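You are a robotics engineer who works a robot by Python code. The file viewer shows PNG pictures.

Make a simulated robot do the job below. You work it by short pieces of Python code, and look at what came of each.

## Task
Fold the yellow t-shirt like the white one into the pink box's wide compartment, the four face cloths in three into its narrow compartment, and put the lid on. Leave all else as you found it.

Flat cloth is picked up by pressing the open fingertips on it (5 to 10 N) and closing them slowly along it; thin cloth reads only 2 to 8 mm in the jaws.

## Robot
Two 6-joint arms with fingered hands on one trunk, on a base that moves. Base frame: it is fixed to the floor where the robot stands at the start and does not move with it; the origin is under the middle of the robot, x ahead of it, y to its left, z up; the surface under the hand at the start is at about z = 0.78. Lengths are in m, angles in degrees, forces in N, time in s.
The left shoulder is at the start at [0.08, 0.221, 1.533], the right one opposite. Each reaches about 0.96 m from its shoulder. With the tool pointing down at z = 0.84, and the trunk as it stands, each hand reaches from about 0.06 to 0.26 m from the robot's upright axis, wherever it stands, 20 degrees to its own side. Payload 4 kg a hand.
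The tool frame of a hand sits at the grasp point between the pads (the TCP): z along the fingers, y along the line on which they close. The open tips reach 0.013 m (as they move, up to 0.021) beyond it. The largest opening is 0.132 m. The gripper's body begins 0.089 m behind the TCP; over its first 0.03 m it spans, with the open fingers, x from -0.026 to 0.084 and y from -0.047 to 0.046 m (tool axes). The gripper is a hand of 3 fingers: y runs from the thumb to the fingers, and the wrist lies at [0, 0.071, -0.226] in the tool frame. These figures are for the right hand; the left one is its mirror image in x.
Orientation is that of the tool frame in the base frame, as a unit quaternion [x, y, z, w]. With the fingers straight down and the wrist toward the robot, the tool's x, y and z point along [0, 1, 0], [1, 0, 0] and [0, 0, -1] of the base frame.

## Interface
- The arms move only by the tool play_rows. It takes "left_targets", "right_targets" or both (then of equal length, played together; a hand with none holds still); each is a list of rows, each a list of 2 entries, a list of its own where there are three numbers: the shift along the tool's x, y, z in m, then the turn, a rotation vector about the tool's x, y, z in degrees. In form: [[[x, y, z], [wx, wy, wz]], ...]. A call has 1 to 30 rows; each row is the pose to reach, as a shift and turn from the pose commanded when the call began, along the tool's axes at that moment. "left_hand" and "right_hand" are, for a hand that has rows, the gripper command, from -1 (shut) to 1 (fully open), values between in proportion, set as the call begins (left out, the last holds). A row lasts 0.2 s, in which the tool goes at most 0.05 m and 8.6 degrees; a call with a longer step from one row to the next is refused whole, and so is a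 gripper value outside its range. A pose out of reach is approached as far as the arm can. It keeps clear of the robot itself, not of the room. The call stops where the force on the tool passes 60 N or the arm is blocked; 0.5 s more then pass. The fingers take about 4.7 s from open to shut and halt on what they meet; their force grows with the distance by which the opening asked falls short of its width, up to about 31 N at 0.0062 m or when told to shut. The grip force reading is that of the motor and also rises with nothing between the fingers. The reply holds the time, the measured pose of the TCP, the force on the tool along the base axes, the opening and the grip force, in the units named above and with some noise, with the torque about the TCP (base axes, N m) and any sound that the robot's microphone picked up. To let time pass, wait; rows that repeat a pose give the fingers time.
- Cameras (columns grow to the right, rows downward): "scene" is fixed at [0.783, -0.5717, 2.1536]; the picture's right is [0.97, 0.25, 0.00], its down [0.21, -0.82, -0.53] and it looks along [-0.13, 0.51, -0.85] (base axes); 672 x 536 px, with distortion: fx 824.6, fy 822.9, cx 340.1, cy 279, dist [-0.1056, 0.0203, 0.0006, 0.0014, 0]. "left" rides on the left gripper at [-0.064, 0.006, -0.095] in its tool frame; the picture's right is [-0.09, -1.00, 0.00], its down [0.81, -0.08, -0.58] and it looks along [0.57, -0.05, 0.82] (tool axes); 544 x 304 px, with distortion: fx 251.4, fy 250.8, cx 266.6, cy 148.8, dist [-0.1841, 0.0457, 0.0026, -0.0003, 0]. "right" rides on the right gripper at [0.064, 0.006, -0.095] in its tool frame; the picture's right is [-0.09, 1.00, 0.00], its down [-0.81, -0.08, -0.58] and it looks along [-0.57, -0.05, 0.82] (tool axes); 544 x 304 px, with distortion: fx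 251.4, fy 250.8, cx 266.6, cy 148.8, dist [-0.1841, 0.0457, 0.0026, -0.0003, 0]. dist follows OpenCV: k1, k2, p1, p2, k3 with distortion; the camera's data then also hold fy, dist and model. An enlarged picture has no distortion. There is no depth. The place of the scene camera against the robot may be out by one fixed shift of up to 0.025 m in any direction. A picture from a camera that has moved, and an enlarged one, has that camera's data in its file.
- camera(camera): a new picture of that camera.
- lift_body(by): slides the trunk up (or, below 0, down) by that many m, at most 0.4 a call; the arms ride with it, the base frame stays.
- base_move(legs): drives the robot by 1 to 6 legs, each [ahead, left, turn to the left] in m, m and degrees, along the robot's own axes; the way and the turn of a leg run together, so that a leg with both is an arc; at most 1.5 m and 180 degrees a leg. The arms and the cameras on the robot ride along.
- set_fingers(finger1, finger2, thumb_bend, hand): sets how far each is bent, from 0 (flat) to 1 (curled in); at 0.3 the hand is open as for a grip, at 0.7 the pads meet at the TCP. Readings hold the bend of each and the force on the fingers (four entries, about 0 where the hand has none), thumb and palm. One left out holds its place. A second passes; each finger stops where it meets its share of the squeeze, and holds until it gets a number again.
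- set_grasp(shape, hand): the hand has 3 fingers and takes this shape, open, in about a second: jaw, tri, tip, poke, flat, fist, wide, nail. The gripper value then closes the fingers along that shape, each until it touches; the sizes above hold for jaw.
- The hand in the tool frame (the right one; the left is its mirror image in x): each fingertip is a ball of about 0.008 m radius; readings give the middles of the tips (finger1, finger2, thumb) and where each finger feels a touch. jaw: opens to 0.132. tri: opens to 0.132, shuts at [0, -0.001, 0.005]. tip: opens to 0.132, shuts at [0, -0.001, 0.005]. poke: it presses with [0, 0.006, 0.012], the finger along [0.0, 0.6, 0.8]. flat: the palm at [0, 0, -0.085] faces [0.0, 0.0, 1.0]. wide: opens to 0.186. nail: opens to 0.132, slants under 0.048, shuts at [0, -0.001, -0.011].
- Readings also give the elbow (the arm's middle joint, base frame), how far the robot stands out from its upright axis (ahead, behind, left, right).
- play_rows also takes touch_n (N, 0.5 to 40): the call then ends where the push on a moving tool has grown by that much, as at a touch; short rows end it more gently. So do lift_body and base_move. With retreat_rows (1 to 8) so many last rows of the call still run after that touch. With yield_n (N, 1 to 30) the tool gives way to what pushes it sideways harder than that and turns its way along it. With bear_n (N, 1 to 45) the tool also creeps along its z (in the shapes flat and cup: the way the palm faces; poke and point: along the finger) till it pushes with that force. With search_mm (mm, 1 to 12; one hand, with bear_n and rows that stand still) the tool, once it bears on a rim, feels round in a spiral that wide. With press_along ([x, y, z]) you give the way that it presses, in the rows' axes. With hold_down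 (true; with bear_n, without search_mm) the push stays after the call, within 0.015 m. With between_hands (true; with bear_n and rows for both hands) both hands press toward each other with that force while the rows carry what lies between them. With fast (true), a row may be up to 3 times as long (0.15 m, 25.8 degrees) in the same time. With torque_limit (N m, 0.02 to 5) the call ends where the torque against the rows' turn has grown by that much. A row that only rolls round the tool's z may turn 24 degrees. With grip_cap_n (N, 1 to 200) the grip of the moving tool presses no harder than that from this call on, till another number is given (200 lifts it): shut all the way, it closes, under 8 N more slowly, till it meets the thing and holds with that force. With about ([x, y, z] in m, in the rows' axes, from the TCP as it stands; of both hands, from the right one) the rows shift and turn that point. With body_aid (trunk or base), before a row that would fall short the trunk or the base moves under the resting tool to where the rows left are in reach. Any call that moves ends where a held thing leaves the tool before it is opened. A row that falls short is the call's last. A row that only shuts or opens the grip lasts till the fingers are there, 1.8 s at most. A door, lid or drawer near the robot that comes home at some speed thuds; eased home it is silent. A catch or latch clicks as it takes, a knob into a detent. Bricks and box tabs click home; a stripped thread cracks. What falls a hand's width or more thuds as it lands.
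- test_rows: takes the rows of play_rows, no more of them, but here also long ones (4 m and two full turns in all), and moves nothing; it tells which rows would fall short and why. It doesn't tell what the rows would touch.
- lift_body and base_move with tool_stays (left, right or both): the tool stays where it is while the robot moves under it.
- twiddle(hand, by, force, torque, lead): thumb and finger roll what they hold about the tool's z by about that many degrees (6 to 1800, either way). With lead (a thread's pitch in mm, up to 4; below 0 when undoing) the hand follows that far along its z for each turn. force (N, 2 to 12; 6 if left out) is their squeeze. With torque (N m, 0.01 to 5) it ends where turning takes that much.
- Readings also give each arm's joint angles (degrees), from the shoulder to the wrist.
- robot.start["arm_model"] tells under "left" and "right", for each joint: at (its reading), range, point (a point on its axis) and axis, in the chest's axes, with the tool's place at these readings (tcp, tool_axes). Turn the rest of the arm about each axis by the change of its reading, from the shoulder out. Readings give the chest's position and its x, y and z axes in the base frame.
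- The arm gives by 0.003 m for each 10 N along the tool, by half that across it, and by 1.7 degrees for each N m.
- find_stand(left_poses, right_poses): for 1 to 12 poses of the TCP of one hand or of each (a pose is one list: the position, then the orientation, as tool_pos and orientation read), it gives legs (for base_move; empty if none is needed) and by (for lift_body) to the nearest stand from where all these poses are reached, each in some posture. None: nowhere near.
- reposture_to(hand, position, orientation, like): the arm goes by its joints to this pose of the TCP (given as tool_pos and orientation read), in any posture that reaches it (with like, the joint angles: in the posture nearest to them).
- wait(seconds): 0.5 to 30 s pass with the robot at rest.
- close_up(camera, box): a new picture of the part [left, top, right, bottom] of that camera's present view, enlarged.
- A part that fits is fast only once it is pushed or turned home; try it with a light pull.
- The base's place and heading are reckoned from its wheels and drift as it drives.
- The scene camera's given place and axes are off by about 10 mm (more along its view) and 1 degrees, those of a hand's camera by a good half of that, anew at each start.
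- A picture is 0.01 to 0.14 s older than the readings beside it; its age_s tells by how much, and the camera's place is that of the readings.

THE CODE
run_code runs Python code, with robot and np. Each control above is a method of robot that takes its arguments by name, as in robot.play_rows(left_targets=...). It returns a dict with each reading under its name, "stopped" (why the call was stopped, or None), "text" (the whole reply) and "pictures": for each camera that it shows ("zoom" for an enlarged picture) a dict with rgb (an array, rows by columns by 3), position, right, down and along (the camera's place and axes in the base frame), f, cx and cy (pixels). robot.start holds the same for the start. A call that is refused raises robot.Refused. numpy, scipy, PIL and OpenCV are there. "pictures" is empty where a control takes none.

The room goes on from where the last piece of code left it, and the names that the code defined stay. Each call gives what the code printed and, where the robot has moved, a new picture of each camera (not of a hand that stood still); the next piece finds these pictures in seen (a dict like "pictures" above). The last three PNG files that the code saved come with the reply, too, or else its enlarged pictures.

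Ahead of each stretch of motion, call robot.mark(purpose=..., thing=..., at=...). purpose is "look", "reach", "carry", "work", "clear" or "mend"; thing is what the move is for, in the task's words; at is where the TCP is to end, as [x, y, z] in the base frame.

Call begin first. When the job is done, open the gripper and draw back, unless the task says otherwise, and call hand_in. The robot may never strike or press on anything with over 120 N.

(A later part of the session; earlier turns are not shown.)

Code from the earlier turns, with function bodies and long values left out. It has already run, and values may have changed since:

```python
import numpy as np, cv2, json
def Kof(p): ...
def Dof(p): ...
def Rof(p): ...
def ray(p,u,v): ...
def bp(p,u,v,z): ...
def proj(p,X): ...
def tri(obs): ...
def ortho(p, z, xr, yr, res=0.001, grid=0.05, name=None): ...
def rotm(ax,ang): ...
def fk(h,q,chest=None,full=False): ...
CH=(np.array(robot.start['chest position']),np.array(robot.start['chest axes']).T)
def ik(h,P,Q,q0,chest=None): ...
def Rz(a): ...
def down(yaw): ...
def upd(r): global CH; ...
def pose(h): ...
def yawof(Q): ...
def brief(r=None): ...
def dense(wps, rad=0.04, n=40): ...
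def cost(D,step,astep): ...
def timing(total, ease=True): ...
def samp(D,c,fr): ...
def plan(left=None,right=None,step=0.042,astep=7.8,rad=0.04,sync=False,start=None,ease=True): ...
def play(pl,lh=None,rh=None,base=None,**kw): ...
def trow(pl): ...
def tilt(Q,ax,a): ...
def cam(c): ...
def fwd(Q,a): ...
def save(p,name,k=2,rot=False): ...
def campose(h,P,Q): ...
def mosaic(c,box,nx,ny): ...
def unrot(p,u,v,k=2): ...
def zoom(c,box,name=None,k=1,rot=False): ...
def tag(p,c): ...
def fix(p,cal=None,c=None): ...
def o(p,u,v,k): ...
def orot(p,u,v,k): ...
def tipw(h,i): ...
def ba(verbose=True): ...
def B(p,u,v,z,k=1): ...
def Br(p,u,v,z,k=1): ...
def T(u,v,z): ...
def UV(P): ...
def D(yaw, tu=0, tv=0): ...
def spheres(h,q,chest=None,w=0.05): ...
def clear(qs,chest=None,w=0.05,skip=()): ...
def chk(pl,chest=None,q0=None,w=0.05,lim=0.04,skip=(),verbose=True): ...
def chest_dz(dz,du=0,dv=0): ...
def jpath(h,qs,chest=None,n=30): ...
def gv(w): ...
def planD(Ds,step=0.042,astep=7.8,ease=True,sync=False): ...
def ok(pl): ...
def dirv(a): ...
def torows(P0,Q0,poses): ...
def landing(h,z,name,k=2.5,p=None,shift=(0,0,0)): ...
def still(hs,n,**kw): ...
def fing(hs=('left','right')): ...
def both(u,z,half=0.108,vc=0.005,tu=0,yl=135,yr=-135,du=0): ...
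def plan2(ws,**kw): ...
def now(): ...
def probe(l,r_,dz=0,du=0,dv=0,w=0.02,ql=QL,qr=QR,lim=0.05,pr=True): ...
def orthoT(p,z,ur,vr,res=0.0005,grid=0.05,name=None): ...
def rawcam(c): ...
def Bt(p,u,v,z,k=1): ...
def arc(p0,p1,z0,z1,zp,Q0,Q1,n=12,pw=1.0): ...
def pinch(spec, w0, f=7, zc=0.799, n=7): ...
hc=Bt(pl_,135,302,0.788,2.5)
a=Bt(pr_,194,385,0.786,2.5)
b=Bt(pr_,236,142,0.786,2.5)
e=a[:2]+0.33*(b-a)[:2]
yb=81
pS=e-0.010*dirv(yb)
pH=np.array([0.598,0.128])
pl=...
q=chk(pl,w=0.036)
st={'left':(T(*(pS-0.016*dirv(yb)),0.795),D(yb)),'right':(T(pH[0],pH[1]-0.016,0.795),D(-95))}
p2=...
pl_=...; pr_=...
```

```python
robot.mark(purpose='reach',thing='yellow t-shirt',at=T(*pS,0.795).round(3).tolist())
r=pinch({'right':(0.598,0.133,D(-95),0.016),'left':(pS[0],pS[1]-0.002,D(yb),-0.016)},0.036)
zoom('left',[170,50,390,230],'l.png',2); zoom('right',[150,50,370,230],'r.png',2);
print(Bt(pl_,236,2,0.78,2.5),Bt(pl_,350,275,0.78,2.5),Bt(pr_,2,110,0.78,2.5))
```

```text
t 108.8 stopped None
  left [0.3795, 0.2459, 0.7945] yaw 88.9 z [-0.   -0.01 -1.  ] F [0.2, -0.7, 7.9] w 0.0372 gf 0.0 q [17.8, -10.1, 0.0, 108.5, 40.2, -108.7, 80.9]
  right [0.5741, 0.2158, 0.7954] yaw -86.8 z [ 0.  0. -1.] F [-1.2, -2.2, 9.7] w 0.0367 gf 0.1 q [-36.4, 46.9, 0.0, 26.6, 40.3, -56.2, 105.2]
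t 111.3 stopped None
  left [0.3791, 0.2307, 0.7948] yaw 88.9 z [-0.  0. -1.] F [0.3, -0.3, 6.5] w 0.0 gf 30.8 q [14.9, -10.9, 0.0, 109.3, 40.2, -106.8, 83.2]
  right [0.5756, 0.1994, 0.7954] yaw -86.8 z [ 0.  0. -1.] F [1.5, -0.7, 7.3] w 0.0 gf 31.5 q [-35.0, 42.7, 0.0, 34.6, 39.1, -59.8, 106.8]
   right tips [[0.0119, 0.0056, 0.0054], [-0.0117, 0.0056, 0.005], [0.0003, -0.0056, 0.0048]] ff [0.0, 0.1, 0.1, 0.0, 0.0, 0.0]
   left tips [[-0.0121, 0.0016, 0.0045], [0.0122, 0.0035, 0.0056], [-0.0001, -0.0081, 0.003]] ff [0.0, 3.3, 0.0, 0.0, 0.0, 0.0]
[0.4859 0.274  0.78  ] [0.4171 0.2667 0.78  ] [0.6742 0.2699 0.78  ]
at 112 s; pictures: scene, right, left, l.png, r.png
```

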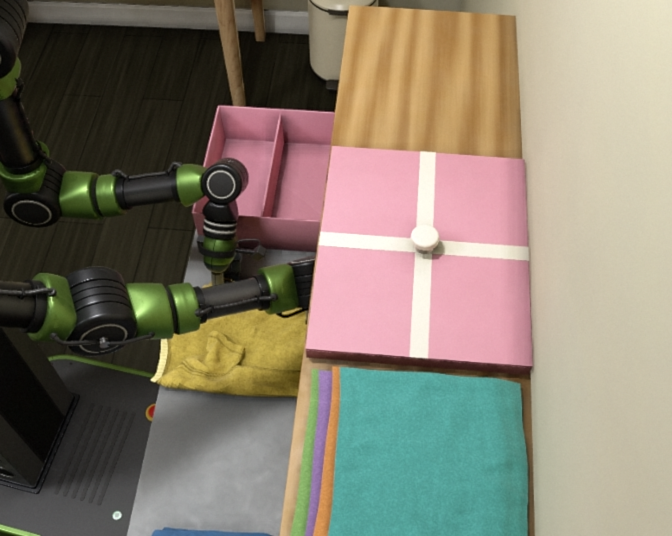

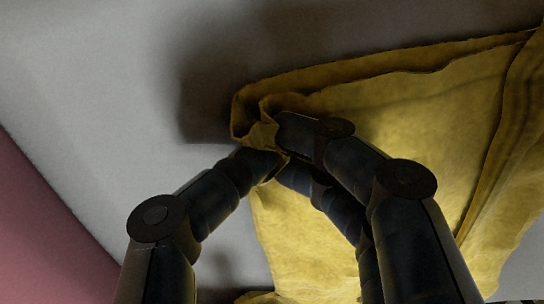

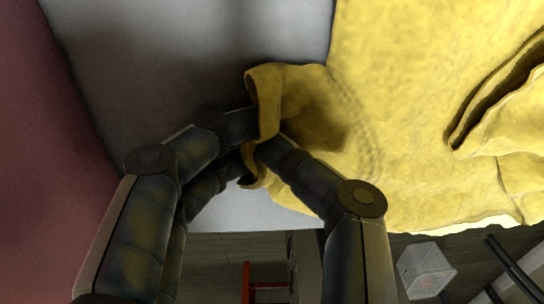

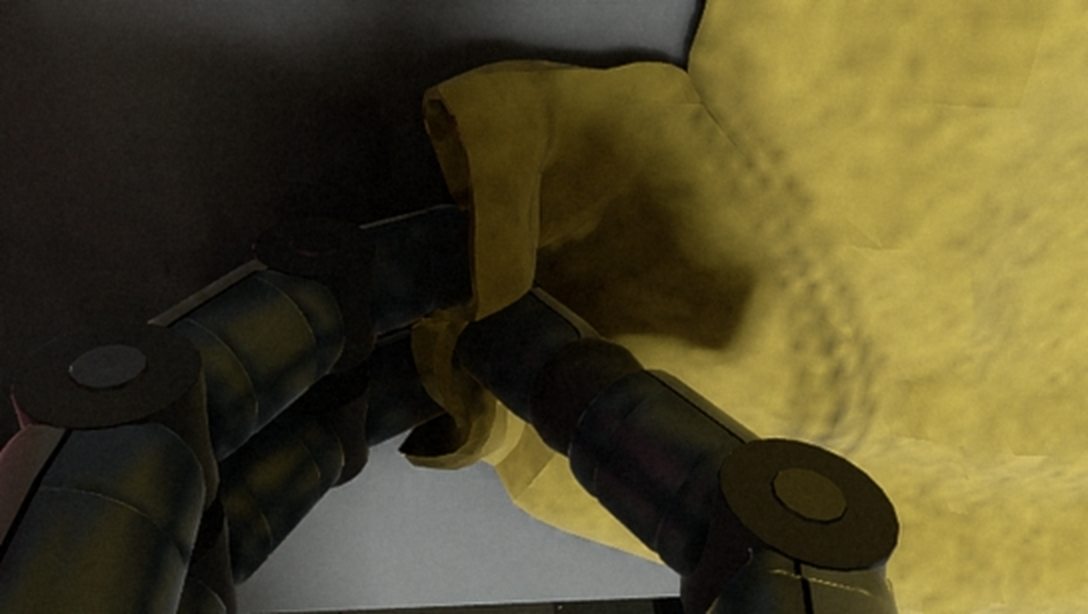

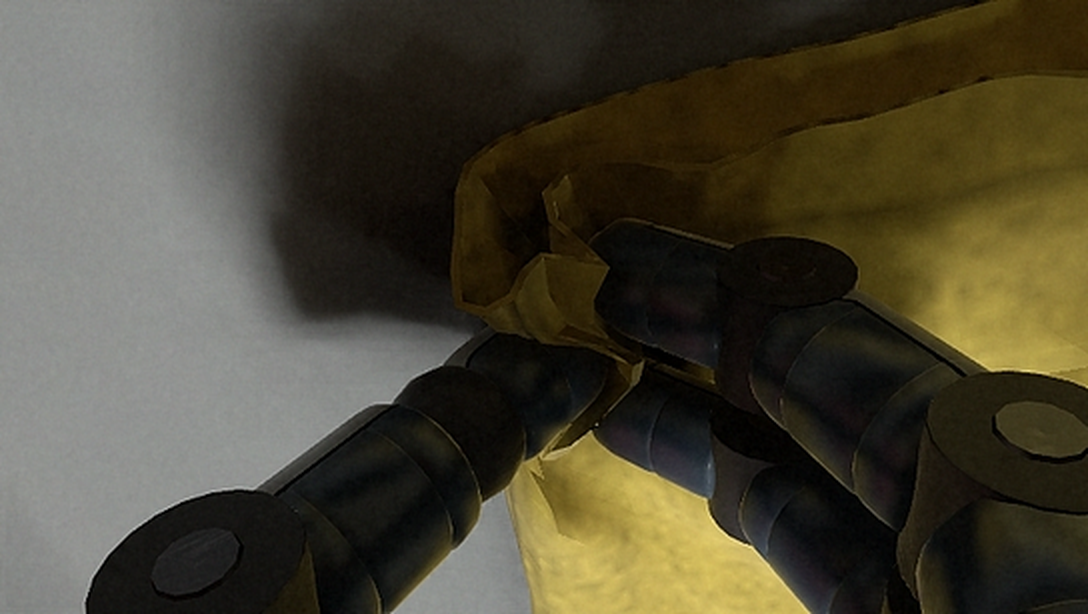

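```python
l0=UV(pose('left')[0]); r0=UV(pose('right')[0]); print(l0,r0)
p2=plan(right=arc(r0[:2],[0.602,0.048],0.795,0.813,0.822,D(-95),D(-92,8,48)),left=arc(l0[:2],[0.398,0.006],0.795,0.823,0.856,D(yb),D(90,0,32)),sync=True,step=0.02,rad=0)
chk(p2,w=0.003)
if ok(p2):
    robot.mark(purpose='work',thing='yellow t-shirt',at=T(0.398,0.006,0.823).round(3).tolist())
    r=play(p2); brief(r)
    zz=zoom('scene',[150,250,330,470]); orthoT(zz,0.79,(0.25,0.62),(-0.27,0.27),name='o.png'); save(rawcam('right'),'r.png',2.5); save(rawcam('left'),'l.png',2.5)
```

```text
[0.4075 0.1757 0.7948] [0.5977 0.1174 0.7954]
left rows 13 err 0.0000@5 dq 6 end [-34.   2. 102.   6. -98. 133.] min [ -34.  -11.  102.    6. -108.   85.] max [ 14.   2. 119.  40. -98. 133.]
right rows 13 err 0.0000@5 dq 6 end [-15.  34.  30.  94. -79.  58.] min [-35.  29.  30.  40. -79.  58.] max [-15.  43.  53.  94. -60. 107.]
  close: {'r:table': (0.026, 'fing', 12), 'arms': (0.035, 'hand-fore', 12)}
t 116.0 stopped None
  left [0.3932, 0.0602, 0.8203] yaw 97.8 z [-0.08  0.52 -0.85] F [-0.4, -0.1, 0.2] w 0.0 gf 31.0 q [-34.4, 1.2, 0.0, 102.0, 6.2, -97.6, 133.5]
  right [0.5888, 0.1309, 0.8091] yaw -80.5 z [ 0.02  0.75 -0.66] F [2.2, 0.3, 0.9] w 0.0 gf 31.2 q [-14.9, 33.3, 0.0, 30.8, 93.7, -78.9, 58.4]
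at 116 s; pictures: scene, right, left, o.png, r.png, l.png
```

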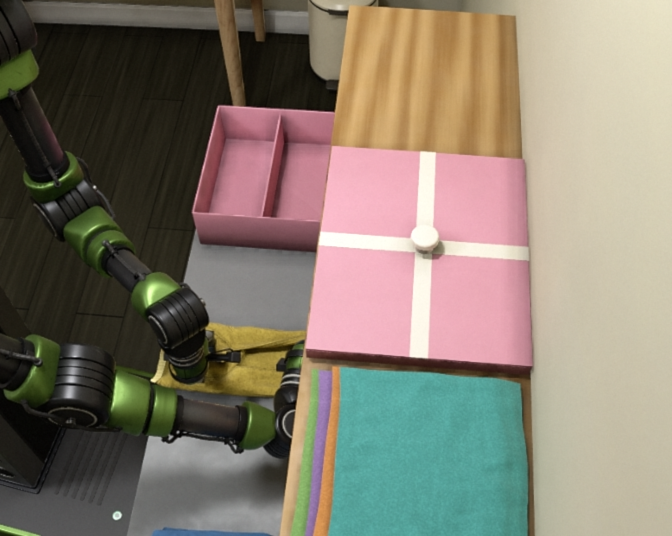

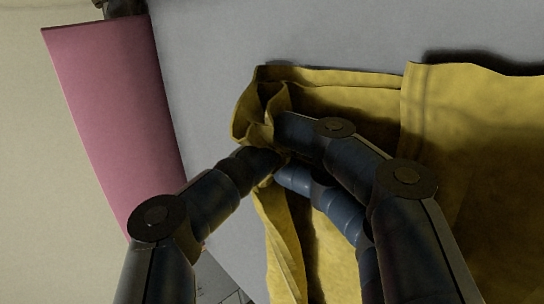

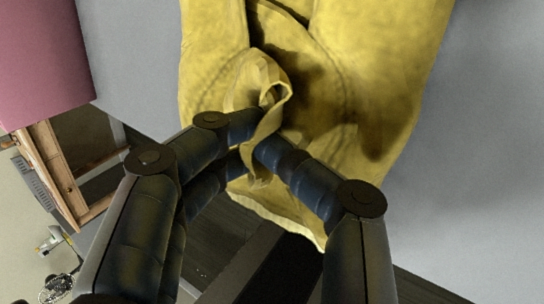

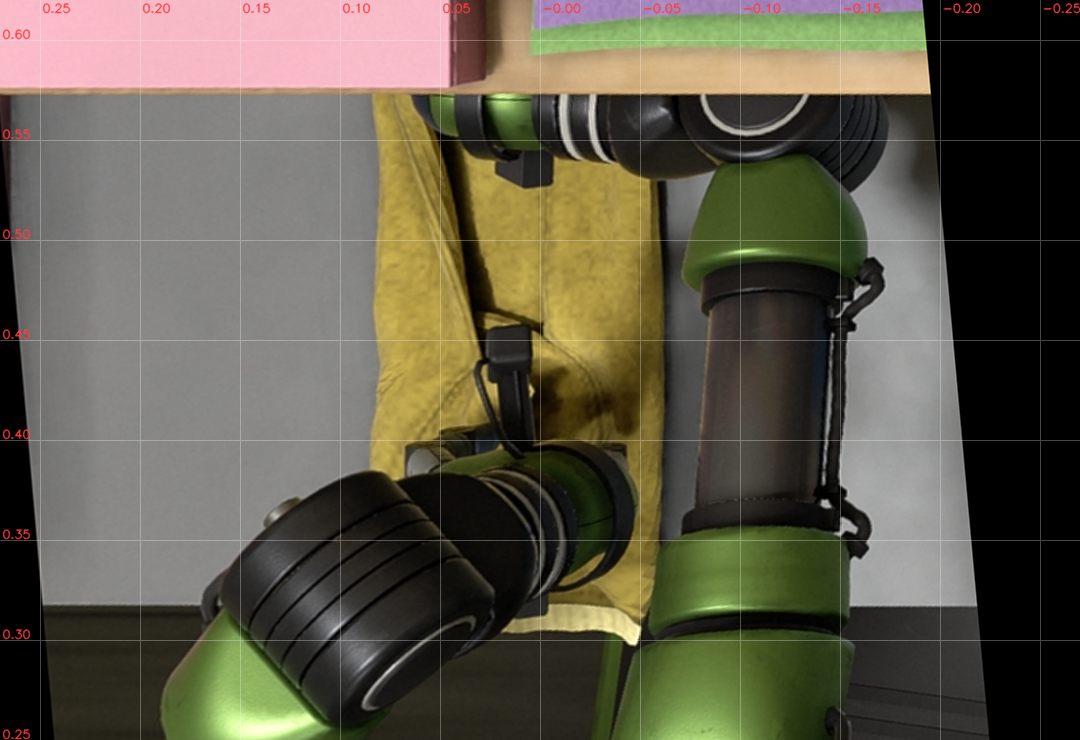

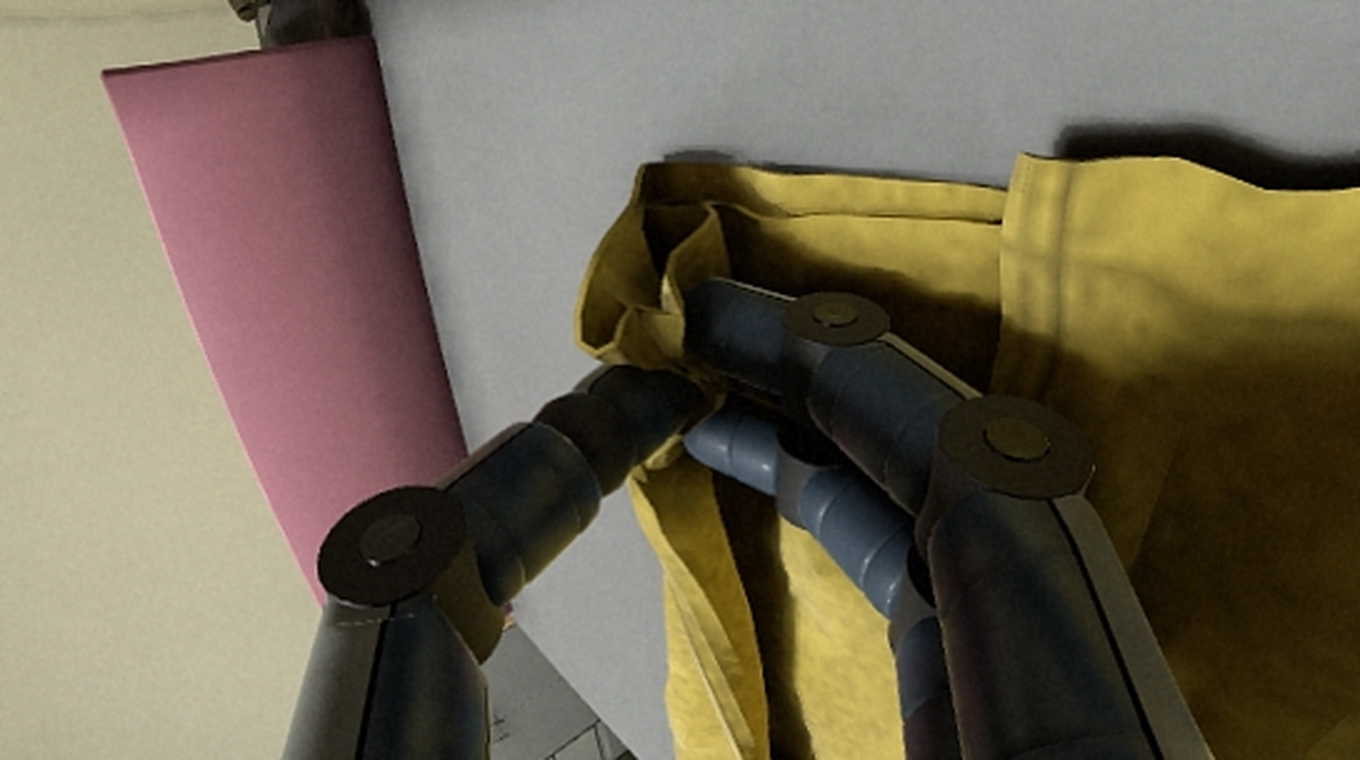

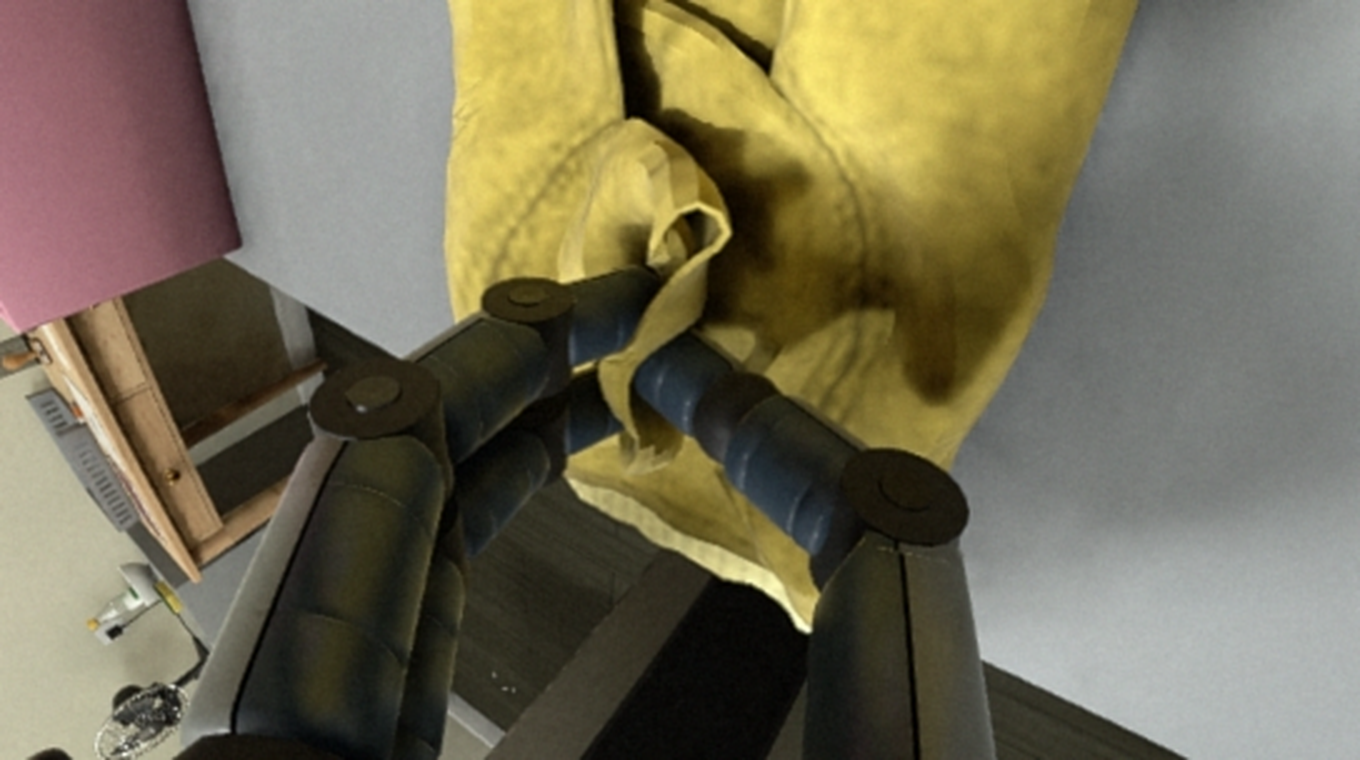

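```python
pl=plan(right=[(T(0.602,0.02,0.811),D(-92,8,46)),(T(0.602,-0.01,0.82),D(-92,6,40)),(T(0.60,-0.05,0.835),D(-95,4,30))],left=[(T(0.40,-0.014,0.813),D(90,0,18)),(T(0.405,-0.06,0.808),D(90,0,2)),(T(0.405,-0.066,0.835),D(90,0,0))],step=0.014,astep=6,rad=0.008,sync=True)
pl={h:[pose(h)]*1+pl[h] for h in pl}
chk(pl,w=0.022)
if ok(pl):
    robot.mark(purpose='clear',thing='yellow t-shirt',at=T(0.405,-0.066,0.835).round(3).tolist())
    r=play(pl,lh=gv(0.022),rh=gv(0.022)); brief(r)
    zz=zoom('scene',[150,250,330,470]); orthoT(zz,0.79,(0.25,0.62),(-0.27,0.27),name='o.png'); pr_=rawcam('right'); save(pr_,'r.png',2.5); save(rawcam('left'),'l.png',2.5)
```

```text
left rows 12 err 0.0000@11 dq 4 end [-27.  -3. 108.  32. -81. 127.] min [-34.  -3. 102.   6. -98. 125.] max [-27.   1. 108.  32. -79. 133.]
right rows 12 err 0.0000@0 dq 5 end [ -9.  25.  60.  71. -82.  86.] min [-15.  25.  29.  71. -82.  57.] max [ -9.  34.  60.  94. -79.  86.]
  close: {'r:table': (0.022, 'fing', 0), 'arms': (0.035, 'hand-fore', 0)}
t 119.4 stopped None
  left [0.4109, -0.0091, 0.8343] yaw 98.3 z [ 0.    0.01 -1.  ] F [0.0, 0.1, -0.2] w 0.0228 gf 0.0 q [-27.0, -3.2, 0.0, 108.6, 31.6, -81.3, 127.0]
  right [0.6004, 0.034, 0.8343] yaw -86.9 z [-0.    0.51 -0.86] F [1.7, 0.2, 0.1] w 0.023 gf 0.2 q [-8.7, 24.4, 0.0, 61.3, 70.9, -82.1, 86.7]
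at 119 s; pictures: scene, right, left, o.png, r.png, l.png
```

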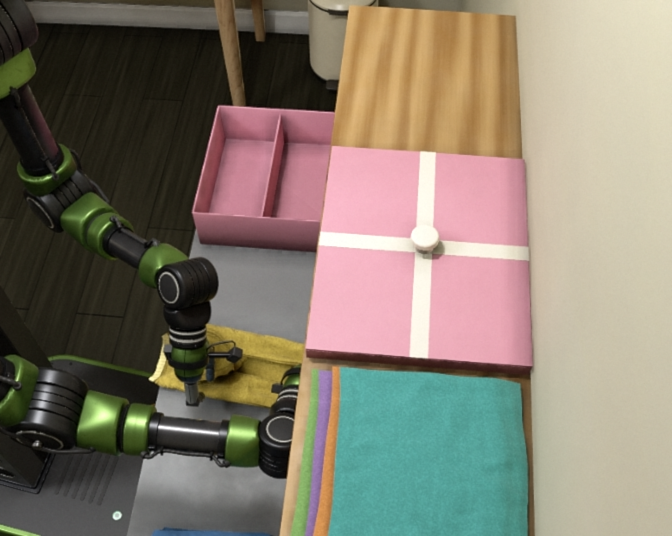

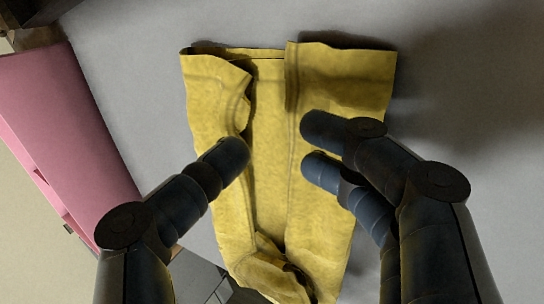

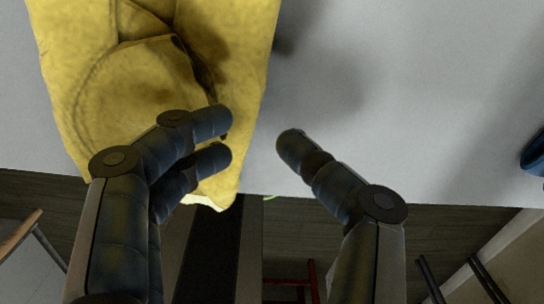

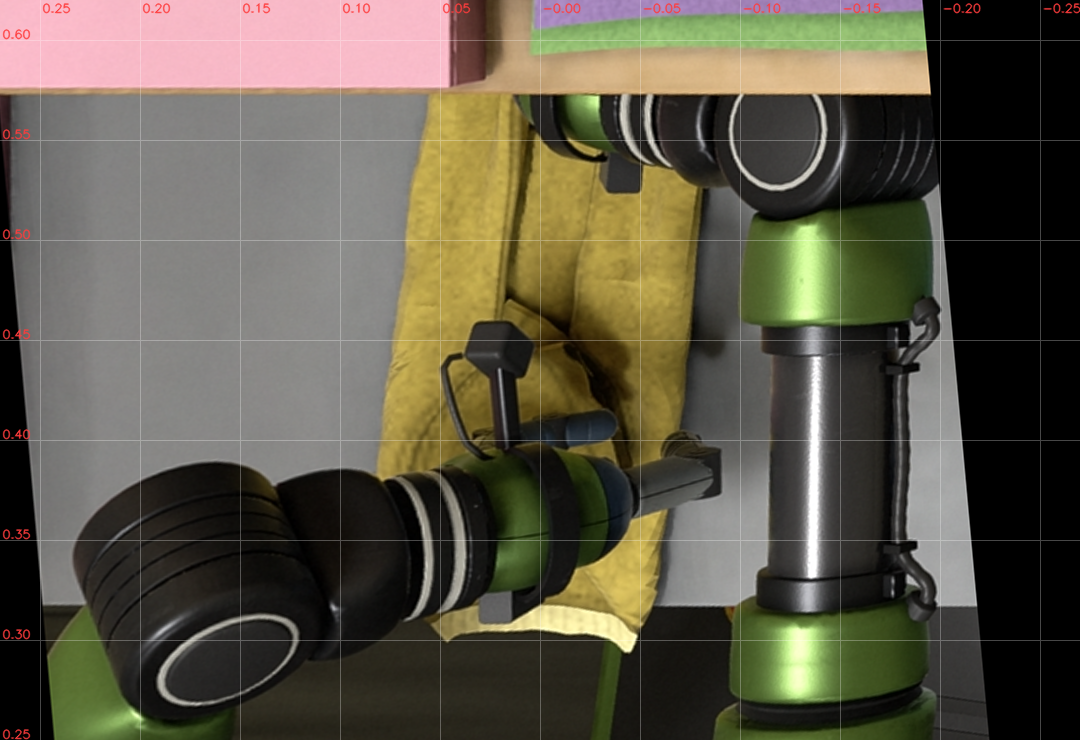

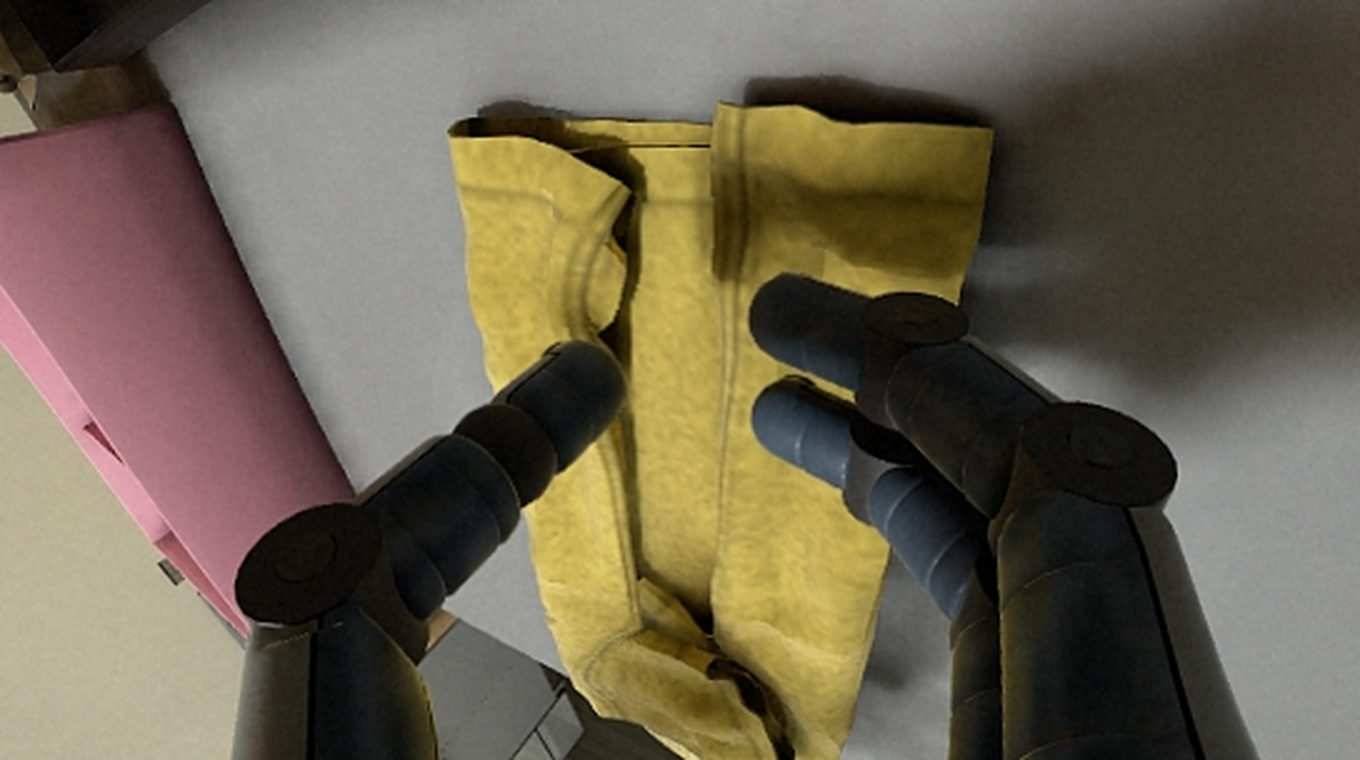

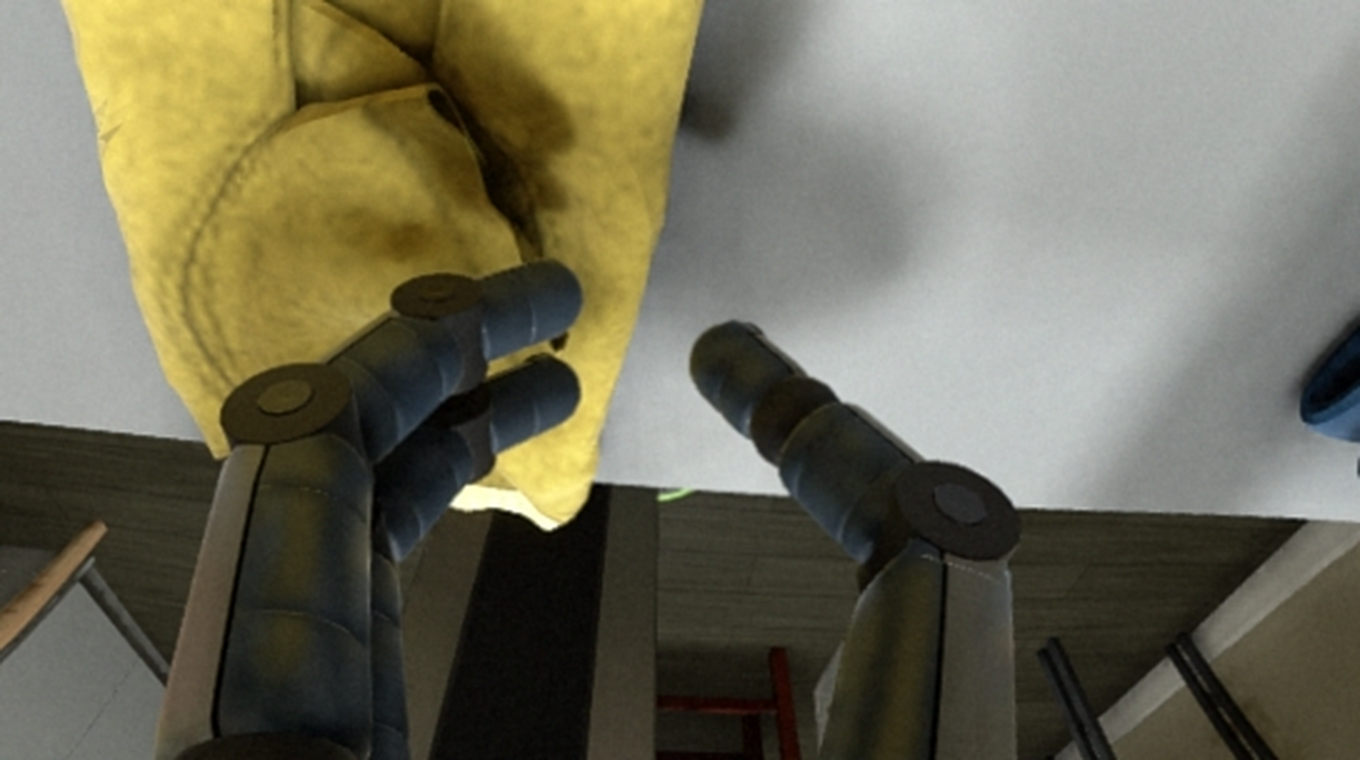

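```python
orthoT(pr_,0.792,(0.42,0.70),(-0.16,0.14),res=0.0003,name='o.png')
hl=Bt(pr_,450,132,0.792,2.5); hr=Bt(pr_,992,128,0.792,2.5); print(hl,hr)
ax=-5; YL=153; YR=-163
mid=(hl+hr)[:2]/2; lat=dirv(ax+90); al=dirv(ax)
gl=mid+0.046*lat-0.012*al; gr=mid-0.046*lat-0.012*al; print(gl,gr)
qs=probe((T(*gl,0.797),D(YL)),(T(*gr,0.797),D(YR)),dz=CH[0][2]-1.533,w=0.04)
st={'left':(T(*(gl-0.016*al),0.797),D(YL)),'right':(T(*(gr-0.016*al),0.797),D(YR))}
cm=np.array([0.36,0.001])
p2=plan(left=arc(gl-0.016*al,cm+0.047*lat,0.797,0.832,0.89,D(YL),D(145,35)),right=arc(gr-0.016*al,cm-0.047*lat,0.797,0.832,0.89,D(YR),D(-155,35)),start=st,sync=True,step=0.024,rad=0)
chk(p2,q0=qs,w=0.003);
```

```text
[0.6411 0.0437 0.792 ] [ 0.6353 -0.0941  0.792 ]
[0.6303 0.0217] [ 0.6223 -0.07  ]
 l[-11.  16.  78.   7. -55. 170.] e0.000 r[-22.  24.  67.   6. -51. 172.] e0.018 {'l:tray': (0.04, 'fing'), 'r:white': (0.035, 'tip'), 'arms': (0.017, 'hand-hand')}
left rows 15 err 0.0489@14 dq 8 end [-24. -39. 122.  -8. -13. 172.] min [-25. -39.  85.  -8. -62. 171.] max [-11.  13. 130.   6. -13. 172.]
right rows 15 err 0.0658@14 dq 7 end [-35. -31. 118.  -2. -14. 172.] min [-35. -31.  75.  -2. -59. 172.] max [-22.  20. 124.   6. -14. 172.]
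  close: {'arms': (0.019, 'hand-hand', 0)}
at 119 s; pictures: o.png
```

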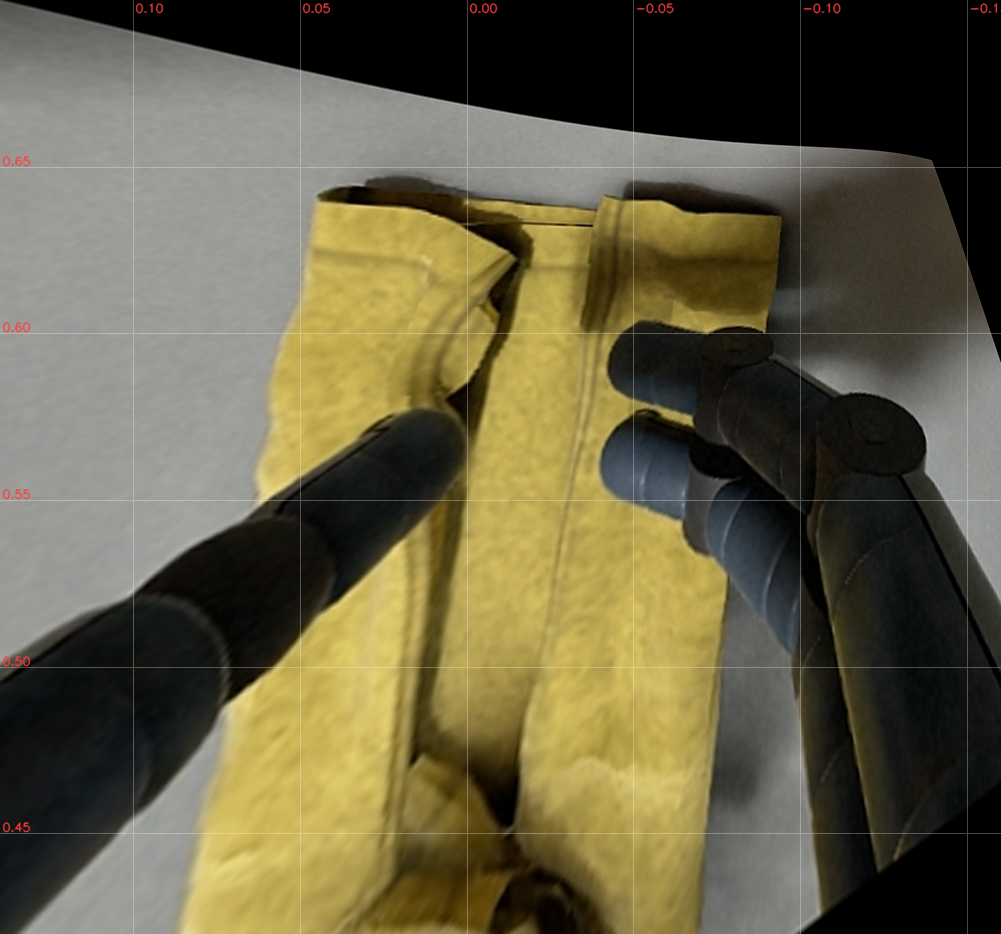

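```python
dz0=CH[0][2]-1.533
for YL,YR,hs in((150,-154,0.049),(145,-150,0.05),(150,-150,0.05)):
    gl=mid+hs*lat-0.012*al; gr=mid-hs*lat-0.012*al
    print(YL,YR,hs,end=''); qs=probe((T(*gl,0.797),D(YL)),(T(*gr,0.797),D(YR)),dz=dz0,w=0.04)
for yl,yr,tu,tv in((130,-135,30,0),(125,-130,35,0),(120,-125,40,0),(120,-125,40,10),(115,-120,45,15),(130,-135,40,15)):
    print(yl,yr,tu,tv,end=''); probe((T(*(cm+0.05*lat),0.832),D(yl,tu,-tv)),(T(*(cm-0.05*lat),0.832),D(yr,tu,tv)),dz=dz0,w=0.003)
```

```text
150 -154 0.049 l[-10.  16.  78.  10. -55. 165.] e0.000 r[-22.  24.  67.  10. -52. 164.] e0.000 {'l:tray': (0.04, 'fing'), 'r:white': (0.044, 'tip'), 'arms': (0.014, 'hand-hand')}
145 -150 0.05 l[ -9.  16.  78.  14. -57. 158.] e0.000 r[-21.  24.  67.  14. -53. 159.] e0.000 {'l:tray': (0.044, 'fing'), 'r:white': (0.046, 'tip'), 'arms': (0.016, 'hand-hand')}
150 -150 0.05 l[-10.  16.  78.  10. -55. 165.] e0.000 r[-21.  24.  67.  14. -53. 159.] e0.000 {'l:tray': (0.04, 'fing'), 'r:white': (0.046, 'tip'), 'arms': (0.016, 'hand-hand')}
130 -135 30 0 l[-34. -37. 124. -15. -26. 172.] e0.006 r[-46. -28. 119. -13. -28. 172.] e0.007 {'arms': (0.024, 'hand-hand')}
125 -130 35 0 l[-36. -38. 123. -21. -21. 172.] e0.005 r[-49. -29. 118. -19. -23. 172.] e0.003 {'arms': (0.02, 'fing-fing')}
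120 -125 40 0 l[-38. -39. 121. -26. -17. 172.] e0.005 r[-50. -30. 116. -24. -18. 172.] e0.001 {'arms': (0.015, 'fing-fing')}
120 -125 40 10 l[-27. -41. 119.  57.  -9.  92.] e0.000 r[-41. -33. 115.  40. -10. 112.] e0.000 {'arms': (0.028, 'fing-fing')}
115 -120 45 15 l[-20. -42. 116. 103. -19.  40.] e0.000 r[-37. -34. 112.  96. -15.  51.] e0.000 {'arms': (0.033, 'fing-fing')}
130 -135 40 15 l[-25. -42. 117. 125.  -7.  34.] e0.000 r[-40. -33. 114.  93.  -4.  70.] e0.000 {'arms': (0.045, 'fing-fing')}
at 119 s; pictures: none, as the robot has not moved
```

```python
hs=0.05; gl=mid+hs*lat-0.012*al; gr=mid-hs*lat-0.012*al
for dz,du in((-0.27,0),(-0.25,-0.08),(-0.3,-0.1)):
    print('dz',dz,'du',du)
    probe((T(*gl,0.797),D(148)),(T(*gr,0.797),D(-152)),dz=dz,du=du,w=0.04)
    for yl,yr,tu,tv in((130,-135,35,0),(130,-135,40,8),(135,-140,45,12)):
        print(yl,yr,tu,tv,end=''); probe((T(*(cm+0.05*lat),0.832),D(yl,tu,-tv)),(T(*(cm-0.05*lat),0.832),D(yr,tu,tv)),dz=dz,du=du,w=0.003)
```

```text
dz -0.27 du 0
 l[ -9.  19.  95.  10. -75. 166.] e0.000 r[-21.  25.  85.  10. -71. 166.] e0.000 {'l:tray': (0.041, 'fing'), 'r:white': (0.044, 'tip'), 'arms': (0.016, 'hand-hand')}
130 -135 35 0 l[-38. -39. 143. -19. -39. 172.] e0.006 r[-50. -28. 137. -17. -42. 172.] e0.003 {'arms': (0.021, 'hand-hand')}
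130 -135 40 8 l[-34. -44. 140. -16. -22. 172.] e0.002 r[-47. -34. 136. -14. -26. 172.] e0.000 {'arms': (0.035, 'fing-fing')}
135 -140 45 12 l[-29. -47. 137. -13.  -8. 172.] e0.012 r[-43. -37. 133. -10. -13. 172.] e0.012 {}
dz -0.25 du -0.08
 l[ -7.  30.  74.  12. -66. 162.] e0.000 r[-20.  38.  60.  12. -60. 161.] e0.000 {'l:tray': (0.041, 'fing'), 'r:white': (0.044, 'tip'), 'arms': (0.016, 'hand-hand')}
130 -135 35 0 l[-23. -28. 134.   2. -39. 150.] e0.000 r[-39. -18. 127.  -2. -40. 157.] e0.000 {'arms': (0.016, 'hand-hand')}
130 -135 40 8 l[-18. -32. 132.  23. -27. 132.] e0.000 r[-35. -22. 126.  13. -27. 145.] e0.000 {'arms': (0.033, 'fing-fing')}
135 -140 45 12 l[-17. -35. 129.  36. -14. 123.] e0.000 r[-35. -25. 124.  16. -15. 146.] e0.000 {'arms': (0.045, 'fing-fing')}
dz -0.3 du -0.1
 l[ -6.  35.  74.  12. -71. 162.] e0.000 r[-19.  43.  60.  12. -64. 162.] e0.000 {'l:tray': (0.041, 'fing'), 'r:white': (0.044, 'tip'), 'arms': (0.016, 'hand-hand')}
130 -135 35 0 l[-20. -22. 139.   5. -50. 147.] e0.000 r[-37. -13. 131.   1. -50. 154.] e0.000 {'arms': (0.016, 'hand-hand')}
130 -135 40 8 l[-15. -27. 138.  21. -37. 135.] e0.000 r[-33. -18. 131.  13. -37. 146.] e0.000 {'arms': (0.033, 'fing-fing')}
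135 -140 45 12 l[-15. -31. 136.  28. -25. 132.] e0.000 r[-32. -21. 129.  15. -25. 148.] e0.000 {'arms': (0.045, 'fing-fing')}
at 119 s; pictures: none, as the robot has not moved
```

```python
YL,YR=147,-151
qs=probe((T(*gl,0.797),D(YL)),(T(*gr,0.797),D(YR)),dz=dz0,w=0.04)
st={'left':(T(*(gl-0.016*al),0.797),D(YL)),'right':(T(*(gr-0.016*al),0.797),D(YR))}
for yl,yr,tu,tv in((122,-127,32,5),(120,-125,35,3),(125,-130,30,8)):
    p2=plan(left=arc(gl-0.016*al,cm+0.05*lat,0.797,0.832,0.89,D(YL),D(yl,tu,-tv)),right=arc(gr-0.016*al,cm-0.05*lat,0.797,0.832,0.89,D(YR),D(yr,tu,tv)),start=st,sync=True,step=0.024,rad=0)
    chk(p2,q0=qs,w=0.003)
pl=plan(left=[(T(0.43,0.03,0.85),D(110)),(T(0.56,0.045,0.84),D(140)),(T(*gl,0.824),D(YL))],right=[(T(0.60,-0.085,0.84),D(-125,0,10)),(T(*gr,0.824),D(YR))],step=0.03); chk(pl,w=0.04);
```

```text
l[ -9.  16.  78.  12. -56. 161.] e0.000 r[-21.  24.  67.  13. -53. 160.] e0.000 {'l:tray': (0.042, 'fing'), 'r:white': (0.045, 'tip'), 'arms': (0.016, 'hand-hand')}
left rows 15 err 0.0000@8 dq 7 end [-29. -39. 124.  11. -20. 141.] min [-29. -39.  85.  11. -64. 141.] max [-10.  13. 130.  12. -20. 162.]
right rows 15 err 0.0000@8 dq 7 end [-43. -30. 119.   7. -23. 148.] min [-43. -30.  75.   7. -62. 148.] max [-22.  20. 125.  12. -23. 162.]
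  close: {'arms': (0.015, 'hand-hand', 2)}
left rows 15 err 0.0000@14 dq 7 end [-33. -39. 123.  -3. -18. 152.] min [-33. -39.  85.  -3. -64. 145.] max [-10.  13. 130.  11. -18. 162.]
right rows 15 err 0.0000@8 dq 7 end [-46. -30. 118.  -2. -21. 153.] min [-46. -30.  75.  -2. -62. 149.] max [-22.  20. 124.  12. -21. 162.]
  close: {'arms': (0.012, 'hand-hand', 5)}
left rows 15 err 0.0000@9 dq 7 end [-25. -39. 124.  24. -20. 133.] min [-25. -39.  85.  11. -64. 133.] max [-10.  13. 130.  24. -20. 162.]
right rows 15 err 0.0000@9 dq 7 end [-40. -30. 119.  15. -22. 145.] min [-40. -30.  75.  11. -62. 145.] max [-22.  20. 125.  15. -22. 162.]
  close: {'arms': (0.016, 'hand-hand', 0)}
left rows 12 err 0.0000@9 dq 6 end [ -9.  16.  83.  12. -61. 162.] min [-25.  -8.  83.  12. -81. 128.] max [ -9.  16. 115.  31. -61. 162.]
right rows 12 err 0.0000@1 dq 8 end [-21.  23.  73.  12. -57. 161.] min [-21.  21.  63.  12. -81.  90.] max [ -9.  24.  76.  69. -57. 161.]
  close: {'r:shelf': (0.038, 'wrist', 6), 'arms': (0.016, 'hand-hand', 11), 'l:shelf': (0.033, 'wrist', 11)}
at 119 s; pictures: none, as the robot has not moved
```

```python
if ok(pl):
    robot.mark(purpose='reach',thing='yellow t-shirt',at=T(*gl,0.824).round(3).tolist())
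    r=play(pl,lh=gv(0.04),rh=gv(0.04)); brief(r)
    pl_=landing('left',0.788,'l.png'); pr_=landing('right',0.788,'r.png')
    zz=zoom('scene',[150,250,330,470]); orthoT(zz,0.79,(0.25,0.62),(-0.27,0.27),name='o.png')
```

```text
t 122.3 stopped None
  left [0.6213, 0.113, 0.8239] yaw 154.9 z [ 0. -0. -1.] F [-0.2, -0.1, 0.3] w 0.0401 gf 0.1 q [-9.2, 15.5, 0.0, 84.0, 11.8, -60.9, 162.0]
  right [0.6262, 0.0136, 0.8244] yaw -142.7 z [ 0.01 -0.   -1.  ] F [-0.3, 0.2, -0.5] w 0.0399 gf 0.0 q [-21.5, 22.4, 0.0, 73.9, 11.7, -57.7, 161.4]
at 122 s; pictures: scene, right, left, l.png, r.png, o.png
```

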